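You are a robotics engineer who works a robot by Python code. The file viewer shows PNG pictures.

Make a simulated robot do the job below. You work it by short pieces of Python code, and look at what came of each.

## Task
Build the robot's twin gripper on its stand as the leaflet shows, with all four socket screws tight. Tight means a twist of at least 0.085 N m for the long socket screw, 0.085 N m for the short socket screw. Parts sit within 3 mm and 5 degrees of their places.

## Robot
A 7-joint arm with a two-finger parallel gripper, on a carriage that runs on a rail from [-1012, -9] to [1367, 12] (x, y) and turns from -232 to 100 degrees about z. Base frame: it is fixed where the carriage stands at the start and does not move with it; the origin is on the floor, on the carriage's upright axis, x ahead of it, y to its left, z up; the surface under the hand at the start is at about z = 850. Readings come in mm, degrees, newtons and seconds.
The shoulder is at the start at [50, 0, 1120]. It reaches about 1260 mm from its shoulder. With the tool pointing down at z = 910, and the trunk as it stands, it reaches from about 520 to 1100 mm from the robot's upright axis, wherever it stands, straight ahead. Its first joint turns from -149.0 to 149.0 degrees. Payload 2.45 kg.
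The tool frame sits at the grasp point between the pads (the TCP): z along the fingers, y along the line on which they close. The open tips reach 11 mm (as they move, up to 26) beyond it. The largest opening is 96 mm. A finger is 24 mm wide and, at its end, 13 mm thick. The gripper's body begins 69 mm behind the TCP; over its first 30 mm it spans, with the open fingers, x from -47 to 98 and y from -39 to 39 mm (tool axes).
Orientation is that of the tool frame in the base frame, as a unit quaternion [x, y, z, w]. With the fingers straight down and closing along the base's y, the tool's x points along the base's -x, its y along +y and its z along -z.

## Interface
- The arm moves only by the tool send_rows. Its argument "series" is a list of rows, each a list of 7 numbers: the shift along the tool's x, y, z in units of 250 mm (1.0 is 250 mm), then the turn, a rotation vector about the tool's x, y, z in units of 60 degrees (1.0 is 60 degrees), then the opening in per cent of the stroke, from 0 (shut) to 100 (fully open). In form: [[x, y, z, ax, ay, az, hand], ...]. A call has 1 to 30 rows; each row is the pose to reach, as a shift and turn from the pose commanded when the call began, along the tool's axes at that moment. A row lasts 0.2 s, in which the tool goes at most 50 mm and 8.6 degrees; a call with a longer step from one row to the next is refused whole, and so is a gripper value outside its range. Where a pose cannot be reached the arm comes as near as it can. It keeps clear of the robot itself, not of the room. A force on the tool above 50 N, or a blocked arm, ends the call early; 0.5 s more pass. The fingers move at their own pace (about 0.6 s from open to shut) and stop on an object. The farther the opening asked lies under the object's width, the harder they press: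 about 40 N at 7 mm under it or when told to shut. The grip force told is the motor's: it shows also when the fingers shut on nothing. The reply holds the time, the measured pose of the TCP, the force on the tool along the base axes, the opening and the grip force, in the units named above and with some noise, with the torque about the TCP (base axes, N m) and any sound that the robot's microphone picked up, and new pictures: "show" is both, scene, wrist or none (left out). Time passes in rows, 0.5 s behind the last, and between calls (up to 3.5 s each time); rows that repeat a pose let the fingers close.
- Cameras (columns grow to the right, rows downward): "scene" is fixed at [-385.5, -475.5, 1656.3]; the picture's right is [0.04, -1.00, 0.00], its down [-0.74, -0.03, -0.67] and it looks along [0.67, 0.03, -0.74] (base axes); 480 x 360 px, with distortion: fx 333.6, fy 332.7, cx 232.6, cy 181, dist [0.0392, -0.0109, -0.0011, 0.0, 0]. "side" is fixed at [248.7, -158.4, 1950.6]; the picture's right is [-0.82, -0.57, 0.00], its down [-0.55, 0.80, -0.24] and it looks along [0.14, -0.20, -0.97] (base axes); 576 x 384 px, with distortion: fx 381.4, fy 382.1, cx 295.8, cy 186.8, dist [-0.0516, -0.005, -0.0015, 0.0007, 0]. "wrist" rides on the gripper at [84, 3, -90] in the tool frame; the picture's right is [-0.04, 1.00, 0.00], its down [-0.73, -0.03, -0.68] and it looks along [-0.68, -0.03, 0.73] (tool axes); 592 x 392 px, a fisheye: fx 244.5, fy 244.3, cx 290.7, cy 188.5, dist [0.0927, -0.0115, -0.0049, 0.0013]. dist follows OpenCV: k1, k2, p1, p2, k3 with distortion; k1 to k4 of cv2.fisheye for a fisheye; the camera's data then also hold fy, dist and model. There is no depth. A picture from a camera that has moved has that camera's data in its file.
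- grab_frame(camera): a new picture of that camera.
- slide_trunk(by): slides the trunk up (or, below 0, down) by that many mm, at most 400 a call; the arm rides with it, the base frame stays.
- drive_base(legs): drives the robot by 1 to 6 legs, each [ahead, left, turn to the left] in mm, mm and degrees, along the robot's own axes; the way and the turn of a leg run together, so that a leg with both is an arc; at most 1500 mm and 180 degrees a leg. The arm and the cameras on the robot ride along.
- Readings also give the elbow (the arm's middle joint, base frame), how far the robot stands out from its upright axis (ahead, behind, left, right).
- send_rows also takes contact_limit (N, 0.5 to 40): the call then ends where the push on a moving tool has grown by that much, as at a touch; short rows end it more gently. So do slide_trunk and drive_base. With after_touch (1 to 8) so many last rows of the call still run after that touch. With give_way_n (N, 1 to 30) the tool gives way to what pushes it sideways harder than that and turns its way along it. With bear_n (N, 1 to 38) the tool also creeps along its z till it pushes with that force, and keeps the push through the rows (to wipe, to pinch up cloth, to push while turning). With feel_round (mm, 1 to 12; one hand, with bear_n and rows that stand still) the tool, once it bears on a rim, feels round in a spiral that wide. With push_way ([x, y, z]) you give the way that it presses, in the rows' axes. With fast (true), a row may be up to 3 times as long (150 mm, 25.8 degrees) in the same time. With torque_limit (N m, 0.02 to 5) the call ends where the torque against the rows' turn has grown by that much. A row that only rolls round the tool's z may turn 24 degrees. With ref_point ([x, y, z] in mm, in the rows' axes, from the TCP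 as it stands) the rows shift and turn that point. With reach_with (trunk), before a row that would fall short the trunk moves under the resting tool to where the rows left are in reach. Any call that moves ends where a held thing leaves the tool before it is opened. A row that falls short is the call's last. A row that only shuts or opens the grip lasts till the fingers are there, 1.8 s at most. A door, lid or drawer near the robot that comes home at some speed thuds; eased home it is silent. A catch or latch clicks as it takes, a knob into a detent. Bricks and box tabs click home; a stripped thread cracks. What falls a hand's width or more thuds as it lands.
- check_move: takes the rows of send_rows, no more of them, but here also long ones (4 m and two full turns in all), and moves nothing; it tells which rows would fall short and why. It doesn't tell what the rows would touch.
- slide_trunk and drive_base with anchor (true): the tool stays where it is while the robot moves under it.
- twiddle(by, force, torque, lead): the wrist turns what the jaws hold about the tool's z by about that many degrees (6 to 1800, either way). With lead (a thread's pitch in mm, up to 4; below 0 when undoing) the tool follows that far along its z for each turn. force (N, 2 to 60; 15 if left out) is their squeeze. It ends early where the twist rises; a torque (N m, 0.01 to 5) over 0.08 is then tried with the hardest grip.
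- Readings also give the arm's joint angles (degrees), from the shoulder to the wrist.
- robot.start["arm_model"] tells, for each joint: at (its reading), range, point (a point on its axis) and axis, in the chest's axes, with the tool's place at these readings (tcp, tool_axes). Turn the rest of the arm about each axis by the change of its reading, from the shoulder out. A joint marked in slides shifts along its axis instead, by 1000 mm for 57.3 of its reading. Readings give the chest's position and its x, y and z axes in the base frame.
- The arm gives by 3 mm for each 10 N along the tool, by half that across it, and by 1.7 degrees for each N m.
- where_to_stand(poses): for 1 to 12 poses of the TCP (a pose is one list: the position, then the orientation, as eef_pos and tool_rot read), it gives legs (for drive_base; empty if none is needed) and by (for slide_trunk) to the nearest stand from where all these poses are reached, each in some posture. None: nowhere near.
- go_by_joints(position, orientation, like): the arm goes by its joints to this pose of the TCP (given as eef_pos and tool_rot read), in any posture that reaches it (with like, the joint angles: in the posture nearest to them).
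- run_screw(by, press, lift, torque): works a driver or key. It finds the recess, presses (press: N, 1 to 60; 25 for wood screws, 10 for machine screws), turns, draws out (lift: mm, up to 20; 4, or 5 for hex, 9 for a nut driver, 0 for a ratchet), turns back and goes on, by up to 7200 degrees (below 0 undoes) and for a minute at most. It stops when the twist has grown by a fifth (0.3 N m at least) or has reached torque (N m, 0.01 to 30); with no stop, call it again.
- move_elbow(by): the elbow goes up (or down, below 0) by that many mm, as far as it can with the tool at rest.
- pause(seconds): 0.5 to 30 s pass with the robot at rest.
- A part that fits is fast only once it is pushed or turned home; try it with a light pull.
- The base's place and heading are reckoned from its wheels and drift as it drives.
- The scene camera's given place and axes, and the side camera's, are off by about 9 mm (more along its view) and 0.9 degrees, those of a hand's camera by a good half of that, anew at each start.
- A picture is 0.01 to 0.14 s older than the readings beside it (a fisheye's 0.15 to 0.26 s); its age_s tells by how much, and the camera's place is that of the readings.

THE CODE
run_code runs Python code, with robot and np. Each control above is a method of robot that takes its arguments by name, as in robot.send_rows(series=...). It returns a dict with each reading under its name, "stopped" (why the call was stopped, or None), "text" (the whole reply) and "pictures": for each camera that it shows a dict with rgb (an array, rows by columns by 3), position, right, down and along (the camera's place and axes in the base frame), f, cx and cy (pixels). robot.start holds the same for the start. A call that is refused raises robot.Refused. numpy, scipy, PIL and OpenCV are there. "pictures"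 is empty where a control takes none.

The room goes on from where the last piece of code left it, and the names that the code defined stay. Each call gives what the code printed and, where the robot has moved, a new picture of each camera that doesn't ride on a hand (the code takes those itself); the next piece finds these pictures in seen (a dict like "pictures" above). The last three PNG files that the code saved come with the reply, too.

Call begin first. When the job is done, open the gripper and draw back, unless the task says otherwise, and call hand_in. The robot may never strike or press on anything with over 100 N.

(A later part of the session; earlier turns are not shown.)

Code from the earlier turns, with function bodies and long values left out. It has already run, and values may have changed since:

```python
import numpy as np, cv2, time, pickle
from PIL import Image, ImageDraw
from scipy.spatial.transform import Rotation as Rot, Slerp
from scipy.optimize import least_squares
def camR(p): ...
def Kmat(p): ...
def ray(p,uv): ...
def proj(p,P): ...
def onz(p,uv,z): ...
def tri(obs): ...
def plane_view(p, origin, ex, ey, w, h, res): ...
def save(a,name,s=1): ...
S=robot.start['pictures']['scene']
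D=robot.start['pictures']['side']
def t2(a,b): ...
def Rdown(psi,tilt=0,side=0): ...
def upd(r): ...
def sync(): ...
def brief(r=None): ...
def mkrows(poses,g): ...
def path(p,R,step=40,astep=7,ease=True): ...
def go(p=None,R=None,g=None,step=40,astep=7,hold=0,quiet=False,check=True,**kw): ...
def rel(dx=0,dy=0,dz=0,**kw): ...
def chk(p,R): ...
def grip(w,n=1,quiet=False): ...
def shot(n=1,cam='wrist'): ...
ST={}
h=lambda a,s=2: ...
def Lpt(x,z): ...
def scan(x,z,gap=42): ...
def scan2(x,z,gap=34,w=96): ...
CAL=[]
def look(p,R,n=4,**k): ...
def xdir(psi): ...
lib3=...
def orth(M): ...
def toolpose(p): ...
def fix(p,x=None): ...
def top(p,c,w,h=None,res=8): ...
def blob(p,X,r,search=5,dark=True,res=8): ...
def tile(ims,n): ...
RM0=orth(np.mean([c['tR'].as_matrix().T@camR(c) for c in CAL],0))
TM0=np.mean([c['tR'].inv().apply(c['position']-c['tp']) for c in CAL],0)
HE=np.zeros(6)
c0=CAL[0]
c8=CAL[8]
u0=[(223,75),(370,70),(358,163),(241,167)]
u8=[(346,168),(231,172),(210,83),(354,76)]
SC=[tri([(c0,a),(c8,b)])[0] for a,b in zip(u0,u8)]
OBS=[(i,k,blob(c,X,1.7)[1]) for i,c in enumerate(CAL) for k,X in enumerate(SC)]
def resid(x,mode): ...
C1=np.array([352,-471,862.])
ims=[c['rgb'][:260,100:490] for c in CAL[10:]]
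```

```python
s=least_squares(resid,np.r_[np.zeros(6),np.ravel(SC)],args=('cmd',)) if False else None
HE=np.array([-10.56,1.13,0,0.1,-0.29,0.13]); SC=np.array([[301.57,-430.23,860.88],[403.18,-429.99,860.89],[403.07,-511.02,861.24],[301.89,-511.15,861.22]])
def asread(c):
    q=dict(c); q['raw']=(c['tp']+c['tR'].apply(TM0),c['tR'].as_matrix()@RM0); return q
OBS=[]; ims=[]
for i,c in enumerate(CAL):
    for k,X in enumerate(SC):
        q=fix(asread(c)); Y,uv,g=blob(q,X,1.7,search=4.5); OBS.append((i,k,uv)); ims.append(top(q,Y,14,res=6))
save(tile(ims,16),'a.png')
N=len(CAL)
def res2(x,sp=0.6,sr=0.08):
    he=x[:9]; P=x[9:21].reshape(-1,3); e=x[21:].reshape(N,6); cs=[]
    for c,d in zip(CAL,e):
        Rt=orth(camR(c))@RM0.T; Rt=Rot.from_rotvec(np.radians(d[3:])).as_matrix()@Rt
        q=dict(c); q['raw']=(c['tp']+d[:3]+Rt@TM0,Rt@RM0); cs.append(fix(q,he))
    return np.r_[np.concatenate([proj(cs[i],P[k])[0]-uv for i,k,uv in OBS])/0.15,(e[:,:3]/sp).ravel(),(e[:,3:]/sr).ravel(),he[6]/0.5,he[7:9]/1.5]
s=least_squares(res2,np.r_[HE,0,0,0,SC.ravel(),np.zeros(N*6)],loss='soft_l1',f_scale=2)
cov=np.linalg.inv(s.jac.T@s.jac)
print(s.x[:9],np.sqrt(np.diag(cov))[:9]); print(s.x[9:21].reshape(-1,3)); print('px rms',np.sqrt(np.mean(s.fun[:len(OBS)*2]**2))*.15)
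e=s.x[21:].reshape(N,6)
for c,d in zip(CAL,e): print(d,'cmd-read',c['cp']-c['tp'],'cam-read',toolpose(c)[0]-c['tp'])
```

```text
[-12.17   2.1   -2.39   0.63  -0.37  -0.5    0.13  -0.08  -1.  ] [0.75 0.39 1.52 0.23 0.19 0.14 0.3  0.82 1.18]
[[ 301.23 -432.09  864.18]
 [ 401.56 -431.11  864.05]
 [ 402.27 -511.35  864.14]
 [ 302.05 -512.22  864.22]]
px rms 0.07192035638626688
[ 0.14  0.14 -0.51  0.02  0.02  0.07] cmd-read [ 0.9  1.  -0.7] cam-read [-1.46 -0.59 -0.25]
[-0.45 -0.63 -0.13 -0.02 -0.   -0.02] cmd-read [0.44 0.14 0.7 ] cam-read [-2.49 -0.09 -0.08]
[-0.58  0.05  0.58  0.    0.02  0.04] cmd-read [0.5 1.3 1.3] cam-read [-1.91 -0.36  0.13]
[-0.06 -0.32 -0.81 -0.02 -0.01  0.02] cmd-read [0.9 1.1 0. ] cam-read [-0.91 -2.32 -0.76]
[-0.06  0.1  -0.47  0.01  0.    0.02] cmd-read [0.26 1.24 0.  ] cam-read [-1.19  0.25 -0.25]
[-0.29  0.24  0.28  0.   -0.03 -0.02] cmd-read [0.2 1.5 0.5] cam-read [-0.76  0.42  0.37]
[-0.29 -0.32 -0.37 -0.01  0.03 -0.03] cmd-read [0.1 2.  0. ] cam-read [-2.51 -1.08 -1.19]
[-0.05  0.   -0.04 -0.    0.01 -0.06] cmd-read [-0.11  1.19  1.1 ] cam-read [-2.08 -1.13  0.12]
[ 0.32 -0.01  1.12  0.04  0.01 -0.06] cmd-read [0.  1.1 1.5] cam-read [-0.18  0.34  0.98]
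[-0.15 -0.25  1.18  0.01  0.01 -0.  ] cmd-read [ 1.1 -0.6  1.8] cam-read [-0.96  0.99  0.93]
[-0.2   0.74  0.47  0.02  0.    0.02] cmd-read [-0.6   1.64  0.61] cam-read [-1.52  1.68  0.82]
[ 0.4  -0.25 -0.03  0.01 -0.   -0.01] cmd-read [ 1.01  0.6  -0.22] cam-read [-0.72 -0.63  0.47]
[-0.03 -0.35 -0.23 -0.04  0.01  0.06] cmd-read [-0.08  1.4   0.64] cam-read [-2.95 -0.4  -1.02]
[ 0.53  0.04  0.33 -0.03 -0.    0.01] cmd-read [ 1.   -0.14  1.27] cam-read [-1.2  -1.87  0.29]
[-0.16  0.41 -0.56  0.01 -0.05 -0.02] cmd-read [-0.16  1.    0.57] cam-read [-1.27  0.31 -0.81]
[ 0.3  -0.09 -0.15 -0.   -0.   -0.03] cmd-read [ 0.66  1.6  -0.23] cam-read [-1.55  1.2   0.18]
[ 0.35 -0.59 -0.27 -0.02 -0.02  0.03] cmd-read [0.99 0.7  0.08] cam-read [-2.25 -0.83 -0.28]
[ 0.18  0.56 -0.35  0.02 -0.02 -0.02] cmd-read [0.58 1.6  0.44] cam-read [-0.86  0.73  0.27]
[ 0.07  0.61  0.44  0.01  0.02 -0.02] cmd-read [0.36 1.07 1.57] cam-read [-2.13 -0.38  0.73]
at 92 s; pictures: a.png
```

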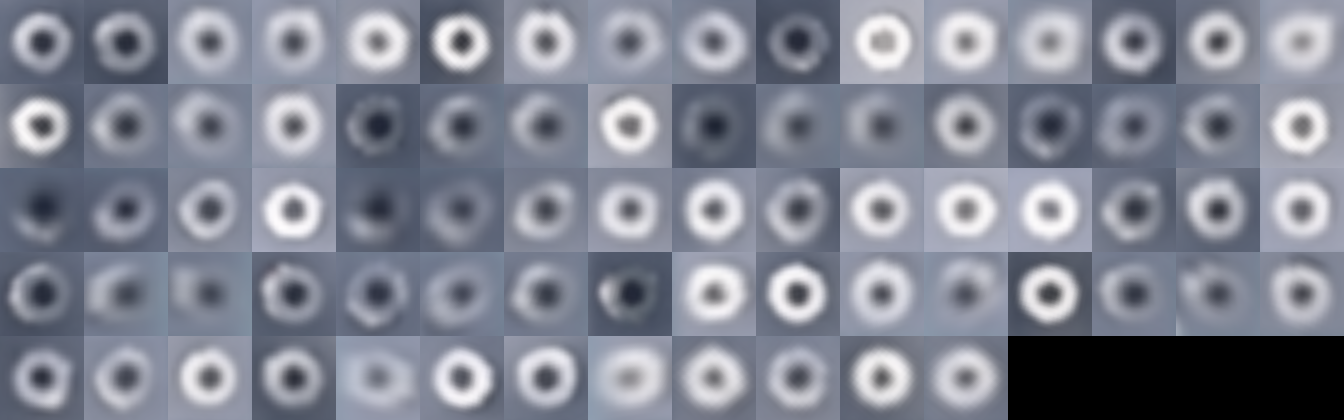

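```python
A=np.array([c['cp']-c['tp'] for c in CAL]); B=np.array([toolpose(c)[0]-c['tp'] for c in CAL]); Am=A.mean(0); Bm=B.mean(0)
co=np.linalg.lstsq(np.c_[(A-Am).ravel(),(B-Bm).ravel()],e[:,:3].ravel(),rcond=None)[0]; print(co,Am,Bm,e[:,:3].std(),(e[:,:3].ravel()-np.c_[(A-Am).ravel(),(B-Bm).ravel()]@co).std())
def rect(c,ang): 
    return np.array(c)+Rot.from_euler('z',ang,degrees=True).apply([[-50,40,0],[50,40,0],[50,-40,0],[-50,-40,0]])
def res3(x,sp=0.3,sr=0.04):
    he=x[:6]; P=rect(x[6:9],x[9]); e=x[10:].reshape(N,6); cs=[]
    for c,d,a,b in zip(CAL,e,A-Am,B-Bm):
        Rt=orth(camR(c))@RM0.T; Rt=Rot.from_rotvec(np.radians(d[3:])).as_matrix()@Rt
        q=dict(c); q['raw']=(c['tp']+0.3*a+0.3*b+d[:3]+Rt@TM0,Rt@RM0); cs.append(fix(q,he))
    return np.r_[np.concatenate([proj(cs[i],P[k])[0]-uv for i,k,uv in OBS])/0.1,(e[:,:3]/sp).ravel(),(e[:,3:]/sr).ravel()]
s3=least_squares(res3,np.r_[s.x[:6],351.8,-471.7,864,0.5,np.zeros(N*6)],loss='soft_l1',f_scale=2)
cov=np.linalg.inv(s3.jac.T@s3.jac); print(s3.x[:10],np.sqrt(np.diag(cov))[:10],np.sqrt(np.mean(s3.fun[:len(OBS)*2]**2))*.1,s3.x[10:].reshape(N,6).std(0))
HE=s3.x[:6].copy(); STC=s3.x[6:9].copy(); STA=s3.x[9]; SC=rect(STC,STA)
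go([352,-471,960],Rdown(90),quiet=True)
FG={}
for w in (96,70,50,30,15,8,0):
    grip(w,2,quiet=True); upd(robot.pause(seconds=0.5)); FG[w]=shot(4); print(w,ST['r']['grip_width'],ST['r']['grasp_force'])
grip(96,quiet=True)
save(tile([FG[w]['rgb'][100:310,130:460] for w in FG],3),'a.png',1.7)
```

```text
[0.32 0.2 ] [0.42 1.02 0.58] [-1.52 -0.2   0.03] 0.41441731205314436 0.3035489803691157
[ -12.65    2.05   -1.21    0.42   -0.35   -0.49  351.77 -471.69  863.48    0.53] [0.13 0.22 0.29 0.03 0.08 0.09 0.08 0.08 0.28 0.11] 0.08380567850540263 [0.25 0.3  0.3  0.01 0.01 0.03]
96 96.0 0.0
70 69.8 0.1
50 49.9 0.0
30 30.1 0.0
15 14.9 0.0
8 8.0 0.0
0 0.0 32.5
at 104 s; pictures: scene, side, a.png
```

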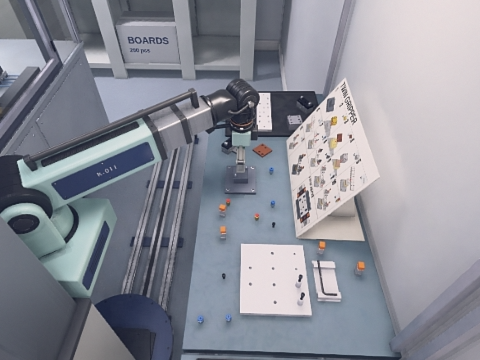

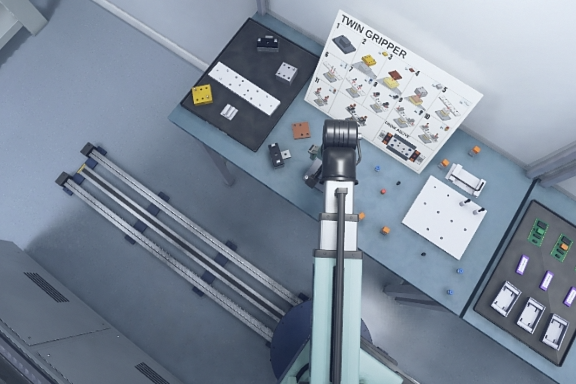

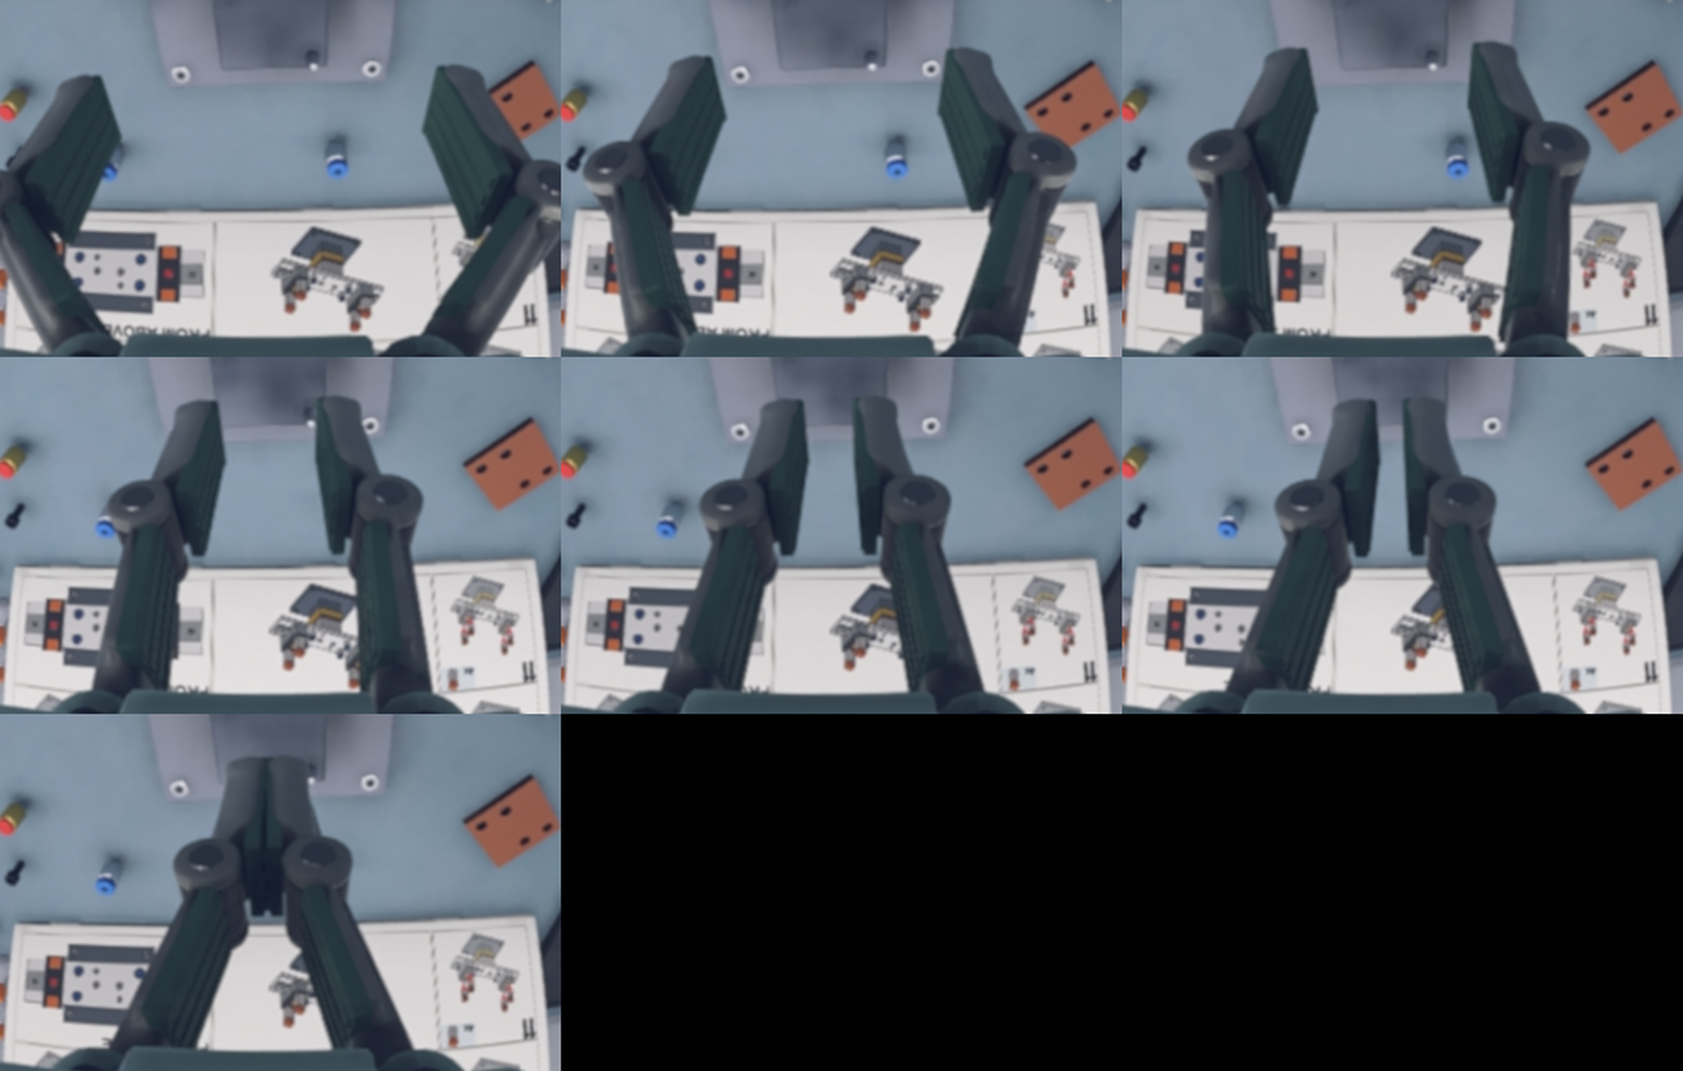

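```python
lib4=r'''
def est(c):
    # best estimate of the camera pose: blend of reading, command and camera data
    q=dict(c); tp2,Rt=toolpose(c); a=c['cp']-c['tp']-Am; b=tp2-c['tp']-Bm
    if np.linalg.norm(a)>3.5: a=a*0
    q['raw']=(c['tp']+0.3*a+0.22*b+Rt@TM0,Rt@RM0); return fix(q)
def intool(c):
    q=dict(c); q['raw']=(TM0.copy(),RM0.copy()); return fix(q)
def grid(a,x0,y0,res,step=10,sx=1,sy=-1,col=(255,255,0)):
    # x0,y0: coords at picture centre; ticks only
    im=Image.fromarray(np.clip(a,0,255).astype(np.uint8)); d=ImageDraw.Draw(im); W,H=im.size
    xs=np.arange(np.ceil((x0-W/2/res)/step),(x0+W/2/res)/step)*step; ys=np.arange(np.ceil((y0-H/2/res)/step),(y0+H/2/res)/step)*step
    for x in xs: d.text((W/2+sx*(x-x0)*res-8,0),'%d'%x,fill=col)
    for y in ys: d.text((0,H/2+sy*(y-y0)*res-5),'%d'%y,fill=col)
    for x in xs:
        for y in ys:
            u=W/2+sx*(x-x0)*res-.5; v=H/2+sy*(y-y0)*res-.5; d.line([u-2,v,u+2,v],fill=col); d.line([u,v-2,u,v+2],fill=col)
    return np.array(im)
def topg(p,c,w,h=None,res=8,step=10): return grid(top(p,c,w,h,res),c[0],c[1],res,step)
def see(p=None,R=None,n=4,**k):
    if p is not None or R is not None: go(p,R,hold=1,quiet=True,**k)
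    upd(robot.pause(seconds=0.5)); return est(shot(n))
def gam(a,g=0.6): return 255*(np.clip(a,0,255)/255)**g
'''
open('lib4.py','w').write(lib4); exec(lib4)
ims=[]
for w in (96,70,50,30):
    q=intool(FG[w])
    for sg in (-1,1):
        ims.append(grid(gam(plane_view(q,[0,sg*w/2,0],[1,0,0],[0,0,1],50,70,8)),0,0,8,10,1,1))
save(tile(ims,4),'a.png')
ims=[]
for w in (15,8,0):
    q=intool(FG[w]); ims.append(grid(gam(plane_view(q,[12,0,5],[0,1,0],[0,0,1],60,60,9)),0,5,9,10,1,1))
save(tile(ims,3),'b.png')
```

```text
at 104 s; pictures: a.png, b.png
```

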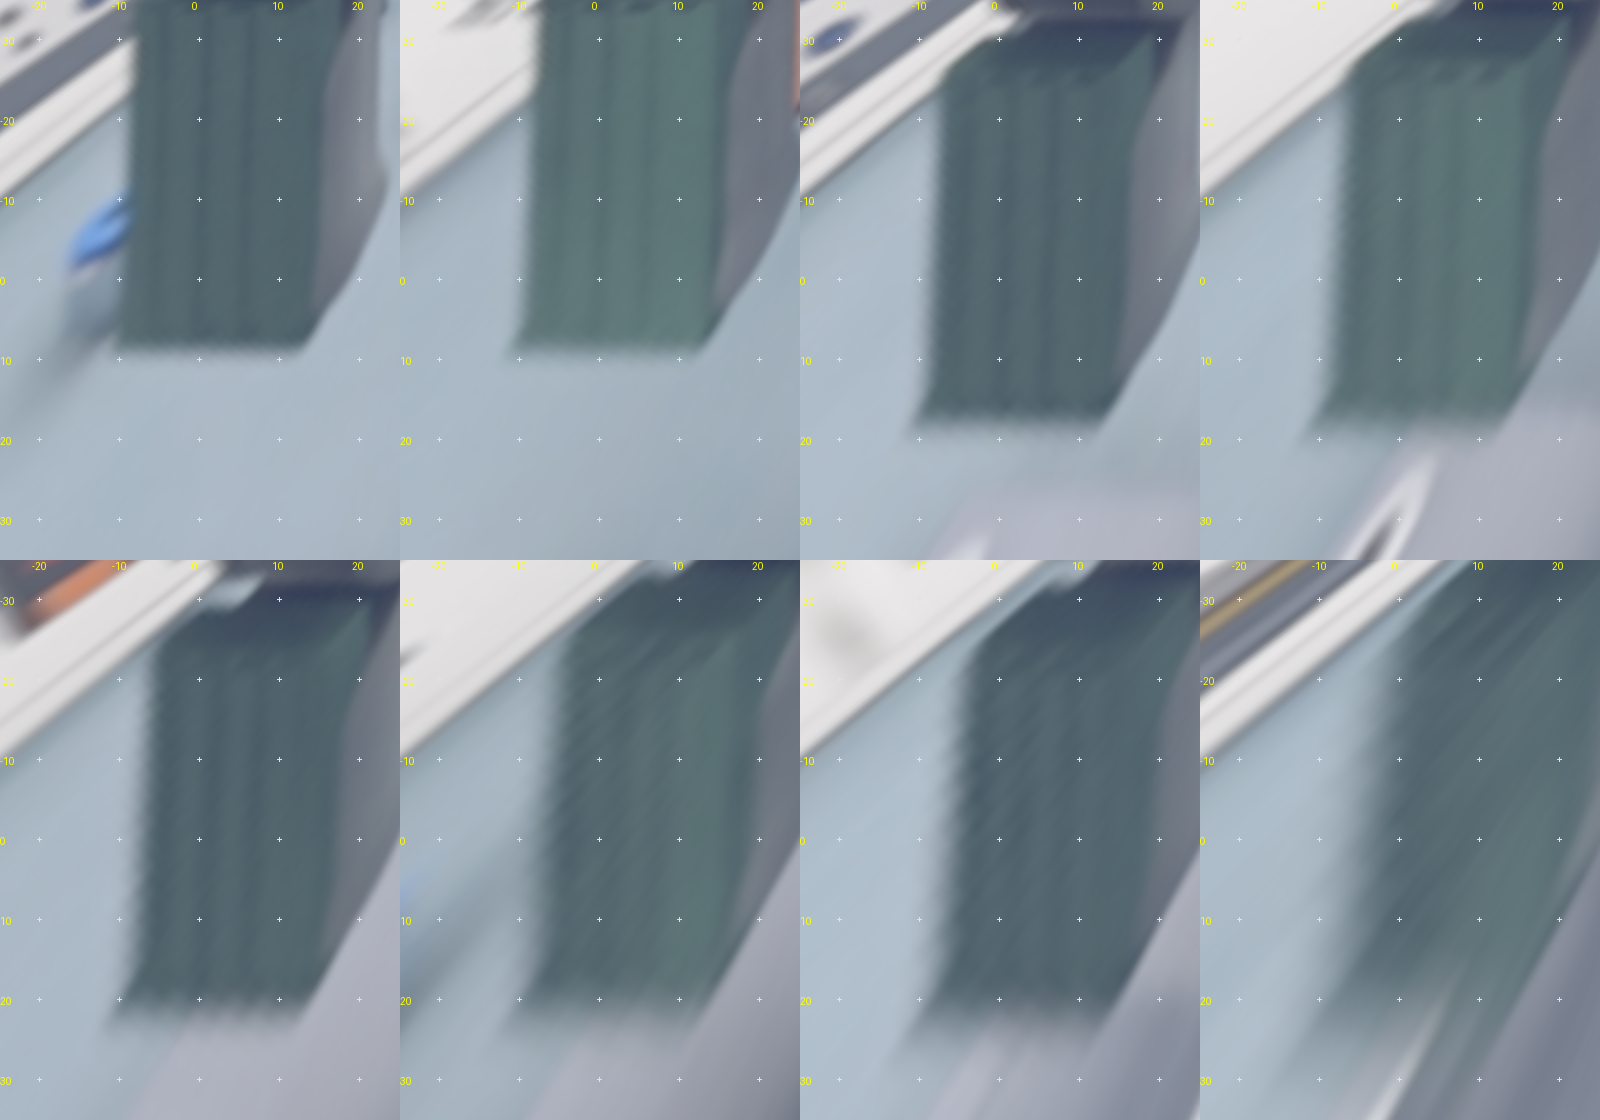

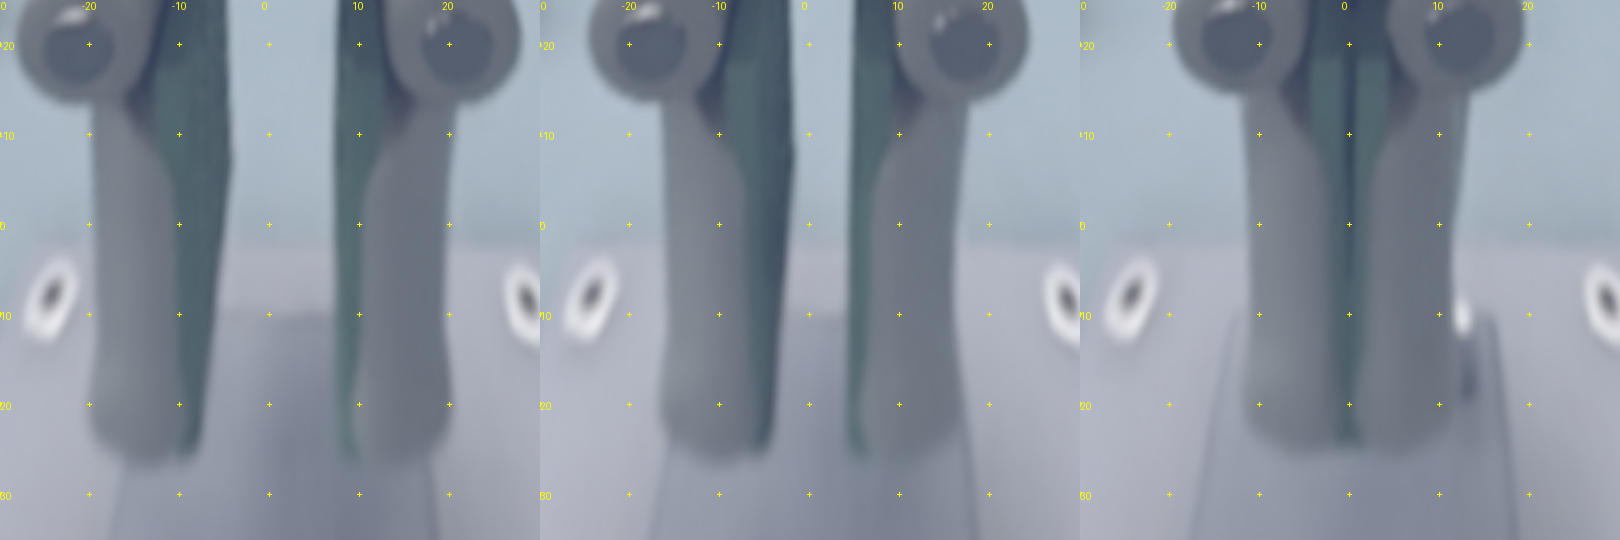

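```python
lib5=r'''
def tipz(w): return 26-53+np.sqrt(53**2-(w/2-11)**2)
def force(sec=1.0):
    r=upd(robot.pause(seconds=sec)); l=[x for x in r['text'].split('\n') if x.startswith('mean force')]
    return np.array(r['mean force']) if 'mean force' in r else np.array(r['wrist_force'])
def touch(d,lim=3,step=1.0,way=(0,0,-1),quiet=False):
    n=int(np.ceil(d/step)); p0=ST['p'].copy(); R=ST['R']; way=np.array(way,float)
    ps=[(p0+way*d*(i+1)/n,R) for i in range(n)]
    while ps:
        ch,ps=ps[:30],ps[30:]
        r=upd(robot.send_rows(series=mkrows(ch,ST['g']),contact_limit=lim))
        if r['stopped']:
            sync()
            if not quiet: brief()
            return True
        ST['p']=ch[-1][0].copy()
    if not quiet: brief()
    return False
'''
open('lib5.py','w').write(lib5); exec(lib5)
go([311,-565,950],Rdown(90),g=22/.96,quiet=True)
go([311,-565,890],hold=2)
touch(22,3,0.8)
print(ST['r']['text'])
for i in range(4):
    print(force(),ST['mp']); rel(dz=0.4,quiet=True)
rel(dz=15)
```

```text
t107 pos [310.0, -565.7, 888.0] psi 90.2 z [0.001, 0.001] F [-0.6, -0.3, -0.7] T [0.06, 0.0, 0.01] w 21.6 0.0 | stop: None ['mean force: [0.22, 0.04, -0.55]', "joints allow a turn about the tool's z of: [140.0, -190.0]"]
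t112 pos [310.8, -565.2, 876.4] psi 90.2 z [0.001, 0.001] F [0.0, 0.2, -0.5] T [0.0, -0.03, -0.01] w 21.6 0.0 | stop: stopped in row 21: the force on the tool changed by as much as was asked; the commanded pose now lies on the row's line, as far along as the tool got ["joints allow a turn about the tool's z of: [140.0, -190.0]", "stopped in row 21: the force on the tool changed by as much as was asked; the commanded pose now lies on the row's line, as far along as the tool got"]
time: 111.9
eef_pos: [310.8, -565.2, 876.4]
tool_rot: [0.706, 0.708, 0.001, 0.0]
wrist_force: [0.0, 0.2, -0.5]
wrist_torque: [0.0, -0.03, -0.01]
grip_width: 21.6
grasp_force: 0.0
joint angles: [65.3, 87.5, 4.8, 4.6, 0.1, -87.6, 24.6]
elbow: [269.2, -478.5, 1098.8]
joints allow a turn about the tool's z of: [140.0, -190.0]
trunk travel left (down, up): [-625.0, 85.0]
robot x, y, heading: [2.5, -2.8, -0.1]
stands out: [1578.0, 1224.0, 261.0, 616.0]
chest position: [-1.0, 0.3, 1120.4]
chest axes: [[1.0, 0.0, 0.0], [0.0, 1.0, 0.0], [0.0, 0.0, 1.0]]
stopped in row 21: the force on the tool changed by as much as was asked; the commanded pose now lies on the row's line, as far along as the tool got
[0.15 0.15 0.34] [ 310.8 -565.2  876.4]
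[ 0.  -0.2  0.1] [ 310.8 -565.2  876.4]
[ 0.06  0.16 -0.07] [ 310.8 -565.2  876.4]
[-0.03  0.3  -0.03] [ 308.9 -565.9  877.4]
t118 pos [310.4, -566.2, 892.1] psi 90.2 z [0.001, 0.001] F [-0.6, -0.9, 0.3] T [-0.03, 0.0, -0.01] w 21.6 0.1 | stop: None ["joints allow a turn about the tool's z of: [140.0, -190.0]"]
at 118 s; pictures: scene, side
```

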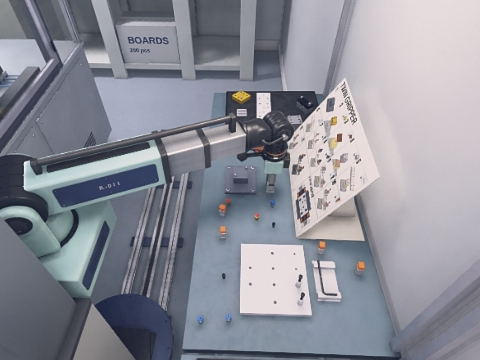

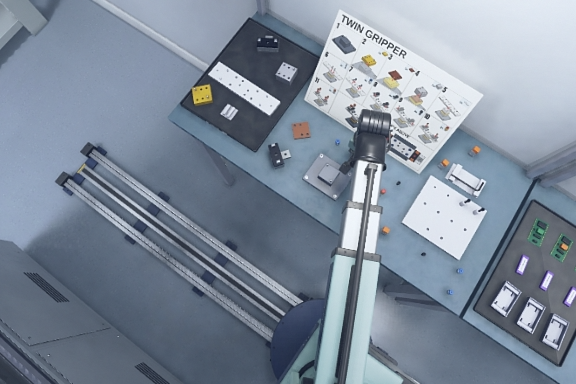

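```python
lib6=r'''
def loc(q,LM=None,ks=None,search=2.5,sr=0.04,sp=1.0,verbose=False):
    # refine the camera pose on known dark landmarks: list of (X, radius)
    LM=LM if LM is not None else [(SC[k],1.7) for k in (ks if ks is not None else range(4))]
    ob=[]
    for X,r in LM:
        uv=proj(q,X)[0]
        if not(8<uv[0]<584 and 6<uv[1]<290): continue
        Y,uv,g=blob(q,X,r,search=search)
        if np.linalg.norm(Y-X)<search*0.9 and g>2: ob.append((X,uv))
    tp,Rt=toolpose(q)
    def mk(x):
        R2=Rot.from_rotvec(np.radians(x[3:])).as_matrix()@Rt; z=dict(q); z['raw']=(tp+x[:3]+R2@TM0,R2@RM0); return fix(z)
    if not ob: return q
    f=lambda x:np.r_[(proj(mk(x),[o[0] for o in ob])-[o[1] for o in ob]).ravel()/0.1,x[:3]/sp,x[3:]/sr]
    s=least_squares(f,np.zeros(6),loss='soft_l1',f_scale=2); z=mk(s.x); z['fit']=(len(ob),s.x,np.sqrt(np.mean(s.fun[:-6]**2))*.1)
    if verbose: print('loc',z['fit'])
    return z
'''
open('lib6.py','w').write(lib6); exec(lib6)
go([340,-500,950],Rdown(90),g=100,quiet=True)
go([352,-455,935],quiet=True)
for d in [(0,0,0),(.3,0,0),(.3,0,0),(.3,0,0),(.3,0,0),(-.3,0,0),(-.3,0,0),(0,.3,0),(0,.3,0),(0,.3,0),(0,-.3,0),(0,0,-.4),(0,0,-.4),(0,0,-.4),(0,0,-3),(0,0,-3),(0,0,3),(3,0,0),(-3,0,0),(0,3,0),(0,-3,0)]:
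    rel(*d,quiet=True); q=loc(see(n=2)); print(d,'cmd',ST['p'],'true-cmd',q['tp']-ST['p'],'read-true',ST['mp']-q['tp'],q['fit'][0],round(q['fit'][2],2))
```

```text
(0, 0, 0) cmd [ 352. -455.  935.] true-cmd [ 0.16 -0.9  -1.15] read-true [0.04 1.7  0.15] 4 0.04
(0.3, 0, 0) cmd [ 352.3 -455.   935. ] true-cmd [-0.16 -0.91 -1.15] read-true [0.06 1.71 0.15] 4 0.06
(0.3, 0, 0) cmd [ 352.6 -455.   935. ] true-cmd [ 0.63 -0.72 -1.26] read-true [-0.43 -0.08  0.96] 4 0.05
(0.3, 0, 0) cmd [ 352.9 -455.   935. ] true-cmd [ 0.13 -0.85 -2.2 ] read-true [0.57 0.65 0.1 ] 4 0.06
(0.3, 0, 0) cmd [ 353.2 -455.   935. ] true-cmd [-0.15 -0.89 -2.22] read-true [0.55 0.69 0.22] 4 0.07
(-0.3, 0, 0) cmd [ 352.9 -455.   935. ] true-cmd [ 0.27 -0.84 -1.16] read-true [ 0.83  0.14 -0.34] 4 0.04
(-0.3, 0, 0) cmd [ 352.6 -455.   935. ] true-cmd [ 0.57 -0.85 -1.2 ] read-true [ 0.83  0.15 -0.3 ] 4 0.04
(0, 0.3, 0) cmd [ 352.6 -454.7  935. ] true-cmd [ 0.58 -1.17 -1.18] read-true [ 0.82  0.17 -0.32] 4 0.03
(0, 0.3, 0) cmd [ 352.6 -454.4  935. ] true-cmd [ 0.49 -0.45 -1.21] read-true [-0.29 -0.45 -0.39] 4 0.06
(0, 0.3, 0) cmd [ 352.6 -454.1  935. ] true-cmd [ 0.47 -0.72 -1.21] read-true [-0.37 -0.48 -0.39] 4 0.05
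(0, -0.3, 0) cmd [ 352.6 -454.4  935. ] true-cmd [ 0.48 -0.47 -1.21] read-true [-0.28 -0.43 -0.39] 4 0.06
(0, 0, -0.4) cmd [ 352.6 -454.4  934.6] true-cmd [ 0.49 -0.47 -0.82] read-true [-0.29 -0.43 -0.38] 4 0.06
(0, 0, -0.4) cmd [ 352.6 -454.4  934.2] true-cmd [ 0.36 -0.42 -1.4 ] read-true [ 0.04 -0.68  0.2 ] 4 0.07
(0, 0, -0.4) cmd [ 352.6 -454.4  933.8] true-cmd [ 0.35 -0.42 -0.97] read-true [ 0.05 -0.68  0.27] 4 0.07
(0, 0, -3) cmd [ 352.6 -454.4  930.8] true-cmd [ 0.48 -0.47 -1.14] read-true [ 0.02 -0.73  0.64] 4 0.06
(0, 0, -3) cmd [ 352.6 -454.4  927.8] true-cmd [ 0.41 -0.36 -1.04] read-true [-0.11 -0.54  1.04] 4 0.05
(0, 0, 3) cmd [ 352.6 -454.4  930.8] true-cmd [ 0.36 -0.43 -2.03] read-true [-1.16  0.03 -0.07] 4 0.06
(3, 0, 0) cmd [ 355.6 -454.4  930.8] true-cmd [ 0.38 -0.4  -2.  ] read-true [ 0.22 -0.6   0.1 ] 4 0.05
(-3, 0, 0) cmd [ 352.6 -454.4  930.8] true-cmd [ 0.58 -0.63 -1.34] read-true [-0.68  0.03 -0.66] 4 0.06
(0, 3, 0) cmd [ 352.6 -451.4  930.8] true-cmd [ 0.36 -0.52 -1.25] read-true [-0.26  0.62  1.35] 4 0.03
(0, -3, 0) cmd [ 352.6 -454.4  930.8] true-cmd [ 0.69 -0.89 -0.13] read-true [-0.39 -1.11  0.03] 4 0.04
at 140 s; pictures: scene, side
```

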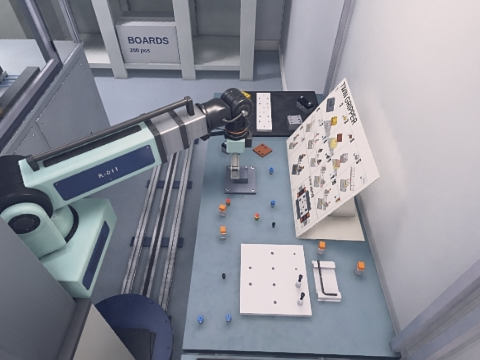

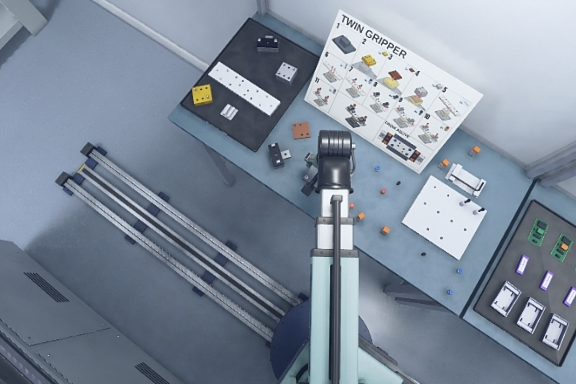

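```python
lib7=r'''
def sync(way=None):
    if way is None:
        ST['p']=ST['mp'].copy(); ST['R']=ST['mR']; ST['P']=np.ones(3)*0.6; ST['PR']=0.02
    else:
        way=np.array(way,float); ST['p']=ST['p']+way*((ST['mp']-ST['p'])@way); ST['P']=ST['P']+0.6*way**2
def kf(meas,var,Rm=None):
    d=np.linalg.norm(ST['p']-ST.get('lastk',np.zeros(3)))+np.degrees((ST['R'].inv()*ST.get('lastR',ST['R'])).magnitude())
    if d<1.2 and var>=ST.get('lastv',0): return
    ST['P']=ST['P']+(0.0015*min(d,400))**2+0.002
    if np.linalg.norm(meas-ST['p'])>5: print('pose off by',meas-ST['p']); return
    K=ST['P']/(ST['P']+var); ST['p']=ST['p']+K*(meas-ST['p']); ST['P']=ST['P']*(1-K)
    if Rm is not None:
        ST['PR']+=0.0002; k=ST['PR']/(ST['PR']+0.02); ST['R']=ST['R']*Rot.from_rotvec(k*(ST['R'].inv()*Rm).as_rotvec()); ST['PR']*=1-k
    ST['lastk']=ST['p'].copy(); ST['lastR']=ST['R']; ST['lastv']=var
def see(p=None,R=None,n=4,LM=None,free=True,**k):
    if p is not None or R is not None: go(p,R,hold=1,quiet=True,**k)
    upd(robot.pause(seconds=0.5)); c=shot(n); tp2,Rt=toolpose(c)
    m=0.6*c['tp']+0.4*(tp2-Bm)
    t=m
    if free:
        v=ST['P']+0.1; w=0.25/(0.25+v)
        if np.linalg.norm(m-ST['p'])<4: t=w*ST['p']+(1-w)*m
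    q=dict(c); q['raw']=(t+Rt@TM0,Rt@RM0); q=fix(q)
    if LM is not None:
        q=loc(q,LM)
        if 'fit' in q and q['fit'][0]>=2 and q['fit'][2]<0.3:
            if free: kf(q['tp'],0.12,Rot.from_matrix(Rt))
            return q
    if free: kf(m,0.35,Rot.from_matrix(Rt))
    return q
def touch(d,lim=3,step=1.0,way=(0,0,-1),quiet=False):
    n=int(np.ceil(d/step)); p0=ST['p'].copy(); R=ST['R']; way=np.array(way,float)
    ps=[(p0+way*d*(i+1)/n,R) for i in range(n)]
    while ps:
        ch,ps=ps[:30],ps[30:]
        r=upd(robot.send_rows(series=mkrows(ch,ST['g']),contact_limit=lim))
        if r['stopped']:
            sync(way)
            if not quiet: brief()
            return True
        ST['p']=ch[-1][0].copy()
    if not quiet: brief()
    return False
def brief(r=None):
    r=r or ST['r']; R=Rot.from_quat(r['tool_rot']).as_matrix()
    known=('time','eef_pos','tool_rot','wrist_force','wrist_torque','grip_width','grasp_force','joint angles','elbow','trunk travel','robot x','stands out','chest','joints allow')
    extra=[l for l in r['text'].split('\n') if not l.startswith(known)]
    print('t%.0f'%r['time'],'pos',r['eef_pos'],'psi %.1f'%np.degrees(np.arctan2(R[1,0],R[0,0])),'z',np.round(R[:2,2],3).tolist(),'F',r['wrist_force'],'T',r['wrist_torque'],'w',r['grip_width'],r['grasp_force'],'|',extra)
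def view(c,psi,h,off=25,tilt=0,**k):
    # look at the point c from TCP height h above it
    R=Rdown(psi,tilt); return see(np.array(c,float)+R.apply([off,0,-h]),R,**k)
'''
open('lib7.py','w').write(lib7); exec(lib7)
ST['P']=np.ones(3)*.6; ST['PR']=.02
LM0=[(X,1.7) for X in SC]
q=see(LM=LM0); print(ST['p'],q['tp'])
cs=[fix(loc(est(c),LM0)) for c in CAL]
save(tile([topg(cs[i],[352,-471.7,z],70,res=7) for z in (884,888,892) for i in (0,2,5,8)],4),'a.png',0.8)
rel(dz=40,quiet=True)
V={}
V['y1']=view([825,-460,865],180,90); V['y2']=view([825,-460,865],90,90)
save(np.hstack([V['y1']['rgb'][:300],V['y2']['rgb'][:300]]),'b.png',1.4)
```

```text
[ 353.16 -455.15  930.65] [ 353.23 -455.25  930.63]
at 150 s; pictures: scene, side, a.png, b.png
```

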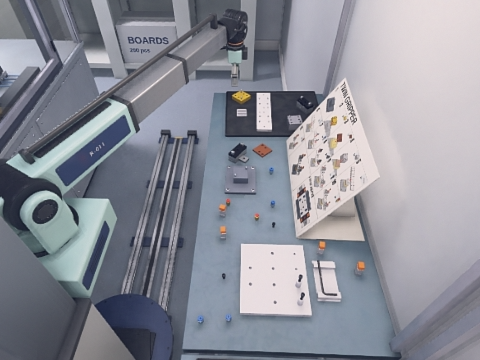

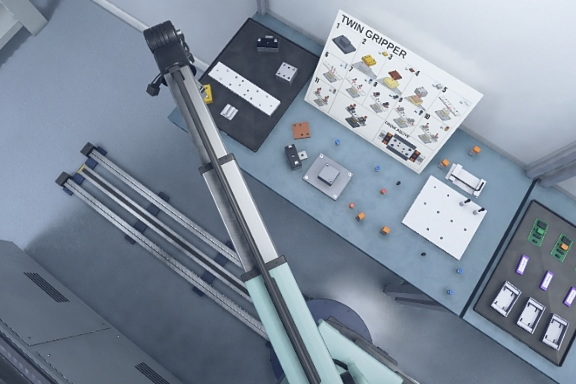

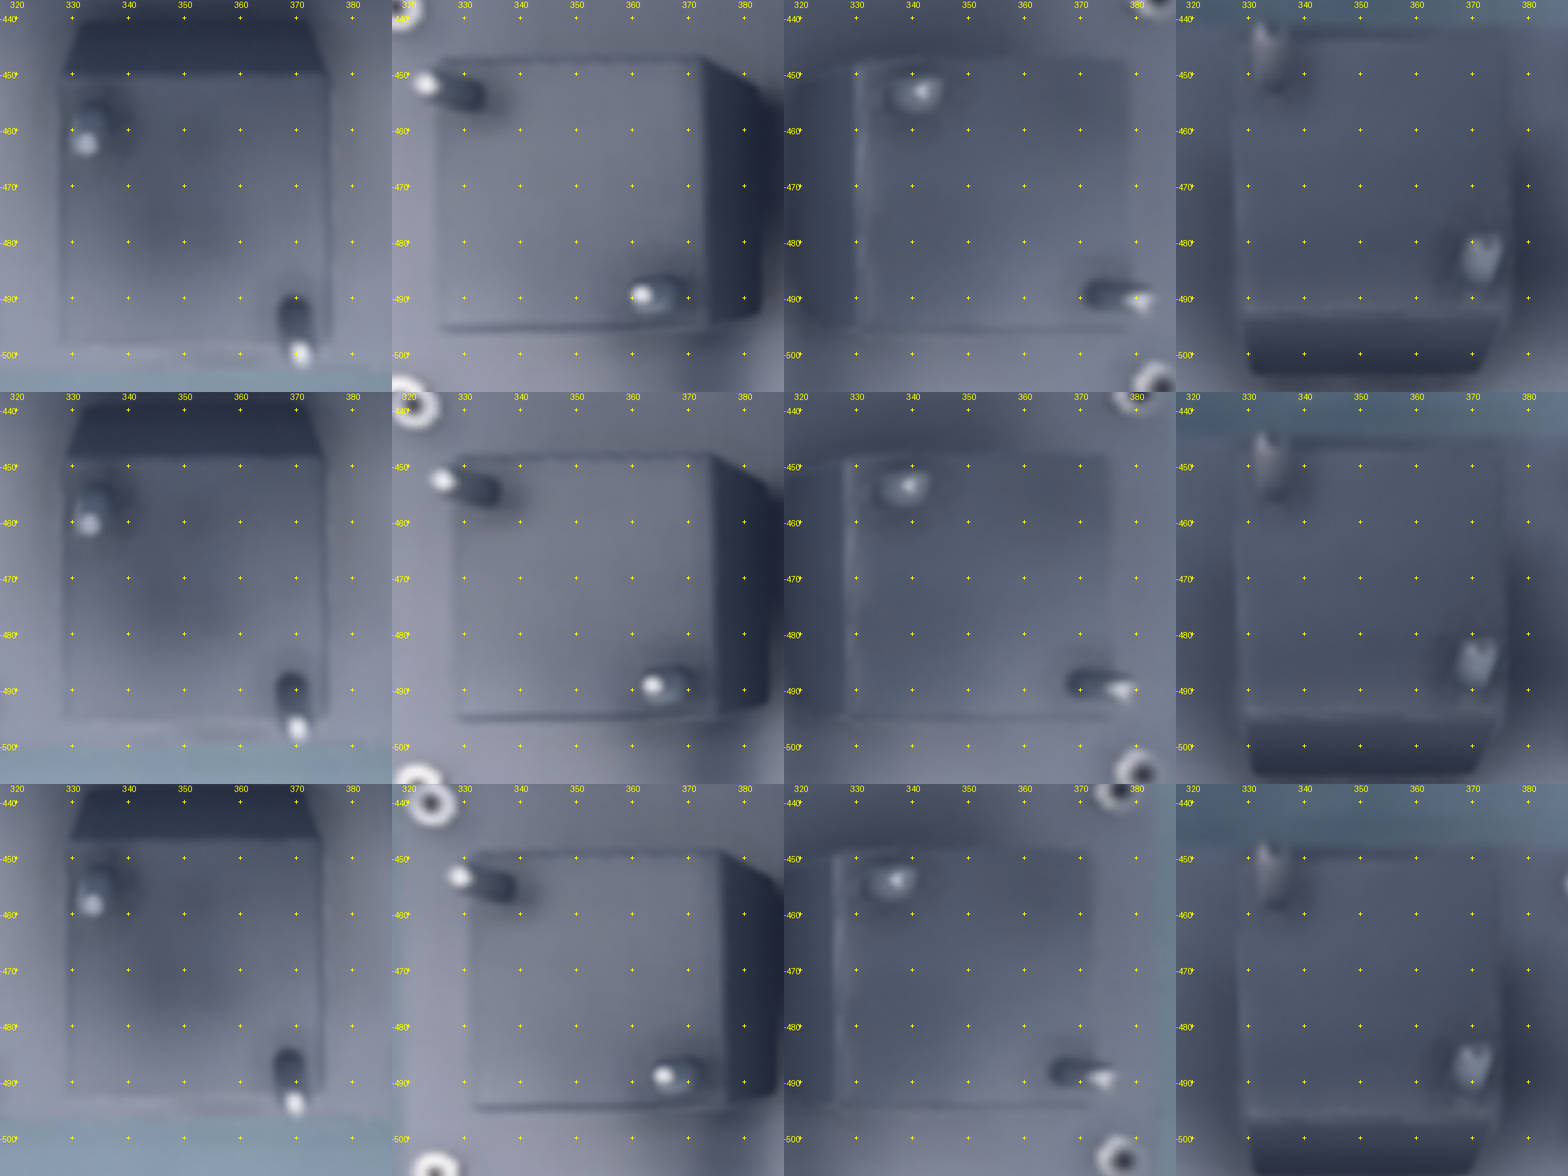

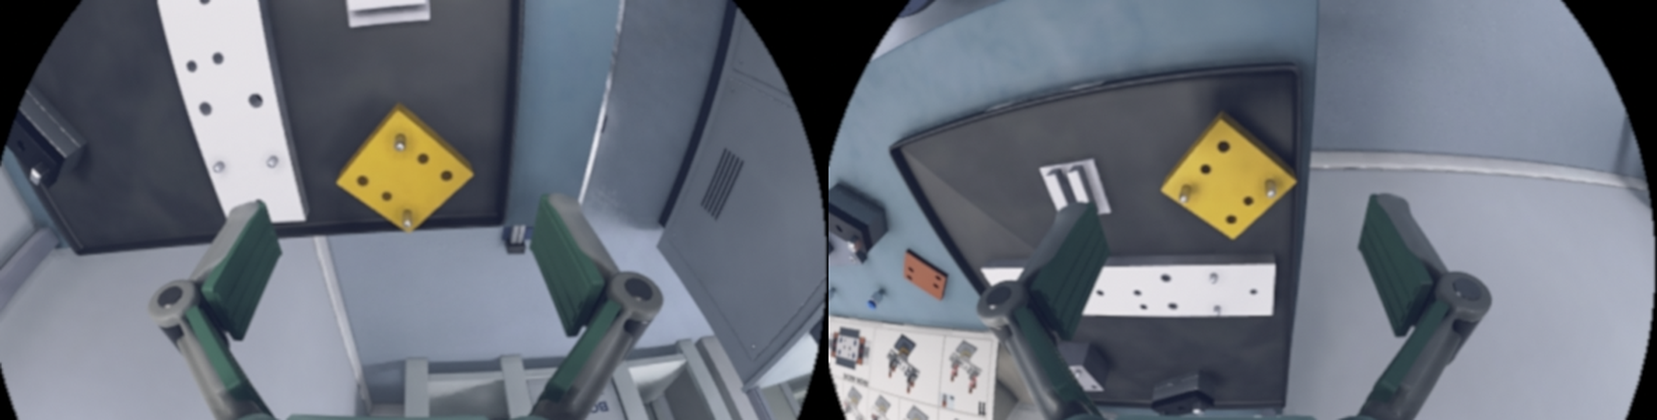

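```python
print(ST['r']['text'])
a=np.hstack([S['rgb'][80:220,200:330],seen['scene']['rgb'][80:220,200:330]])
b=np.hstack([D['rgb'][20:210,170:370],seen['side']['rgb'][20:210,170:370]])
save(a,'a.png',5); save(b,'b.png',4)
```

```text
time: 149.7
eef_pos: [827.1, -434.6, 954.8]
tool_rot: [0.709, 0.705, -0.002, 0.001]
wrist_force: [-0.9, -0.4, 0.2]
mean force: [0.23, -0.14, -0.24]
wrist_torque: [0.02, 0.02, 0.01]
grip_width: 95.8
grasp_force: 0.0
joint angles: [29.3, 93.2, 12.4, 12.3, -0.3, -93.4, 60.9]
elbow: [740.7, -388.0, 1164.3]
trunk travel left (down, up): [-625.0, 85.0]
robot x, y, heading: [2.5, -2.8, -0.1]
stands out: [1578.0, 1224.0, 261.0, 487.0]
chest position: [-1.0, 0.3, 1120.4]
chest axes: [[1.0, 0.0, 0.0], [0.0, 1.0, 0.0], [0.0, 0.0, 1.0]]
at 150 s; pictures: a.png, b.png
```

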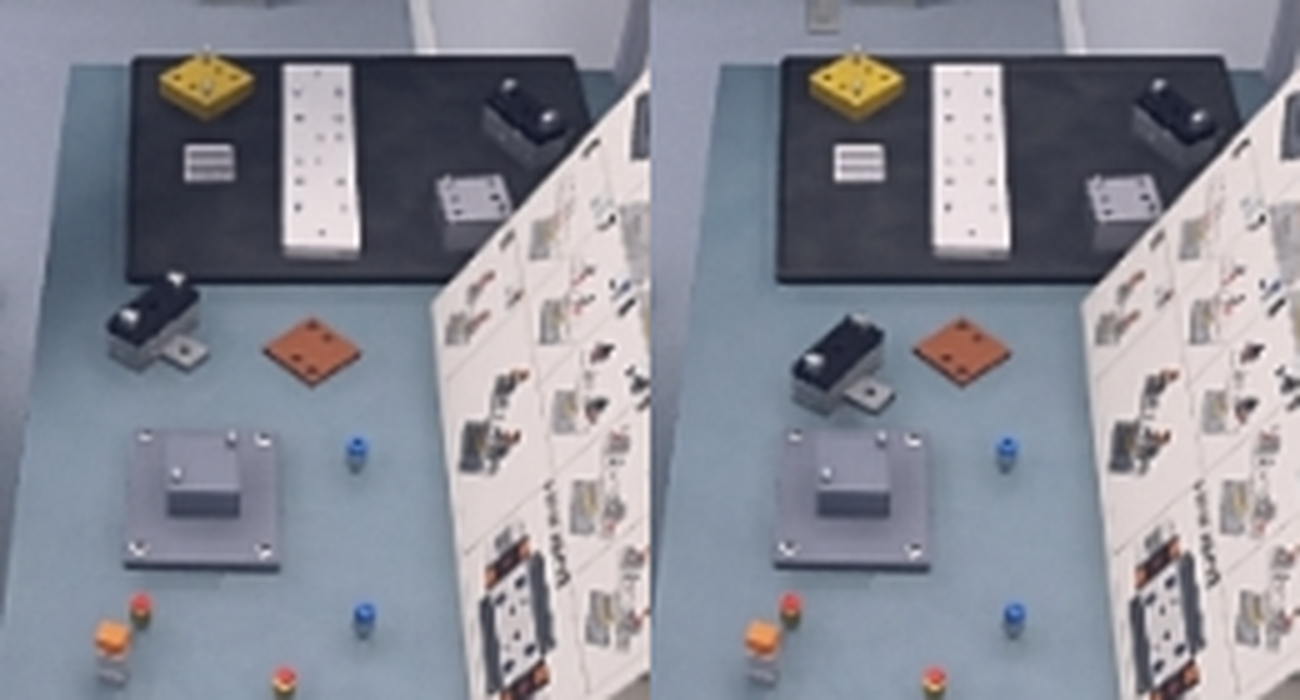

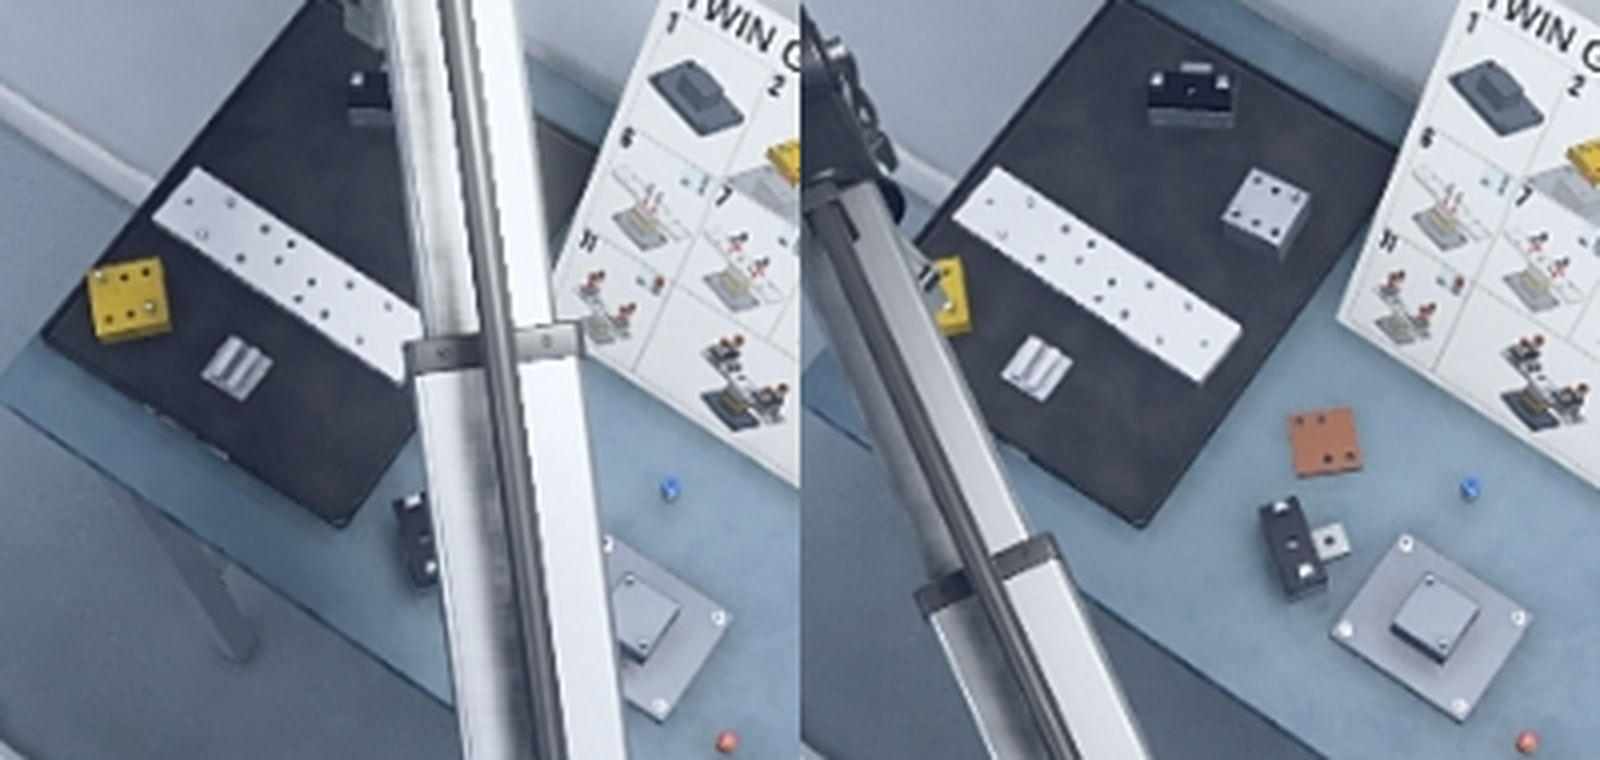

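```python
V['y3']=view([828,-462,868],0,80,off=15)
V['y4']=view([828,-462,868],180,70,off=15,tilt=-20)
V['alu']=view([720,-465,860],180,80,off=15)
V['b1']=view([740,-562,865],90,90,off=20)
V['b2']=view([740,-562,865],270,90,off=20)
V['k1']=view([660,-670,885],90,75,off=20)
V['k2']=view([660,-670,885],0,75,off=20)
V['g2a']=view([775,-715,890],90,75,off=20)
V['g2b']=view([775,-715,890],180,75,off=20)
go([700,-600,990],Rdown(135),quiet=True)
V['r1']=view([490,-530,860],90,90,off=20)
V['r2']=view([490,-530,860],0,90,off=20)
V['g1a']=view([455,-450,885],0,75,off=20)
ks=['y3','y4','alu','b1','b2','k1','k2','g2a','g2b','r1','r2','g1a']
save(tile([V[k]['rgb'][:230,90:500] for k in ks[:6]],2),'a.png',2)
save(tile([V[k]['rgb'][:230,90:500] for k in ks[6:]],2),'b.png',2)
```

```text
t155 pos [841.7, -463.4, 945.9] psi -21.9 z [-0.014, -0.062] F [0.8, -0.6, -0.8] T [0.0, 0.03, -0.01] w 95.8 0.0 | ['out of reach, approached as far as the arm can: row 5 (row 5: joint 7 at its end (1 is at the shoulder); short by 1.0 mm and 5.0 degrees)']
t156 pos [840.0, -464.9, 946.1] psi -21.9 z [-0.014, -0.062] F [-0.9, -0.7, 0.0] T [-0.01, 0.01, -0.01] w 95.8 0.0 | ['out of reach, approached as far as the arm can: row 2 (row 2: joint 7 at its end (1 is at the shoulder); short by 6.0 mm and 7.0 degrees)']
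t166 pos [739.9, -569.6, 953.2] psi -32.2 z [0.006, -0.002] F [0.0, -0.3, -0.1] T [0.01, 0.0, 0.01] w 95.8 0.1 | ['out of reach, approached as far as the arm can: row 20 (row 20: joint 7 at its end (1 is at the shoulder); short by 1.0 mm and 9.0 degrees)']
at 194 s; pictures: scene, side, a.png, b.png
```

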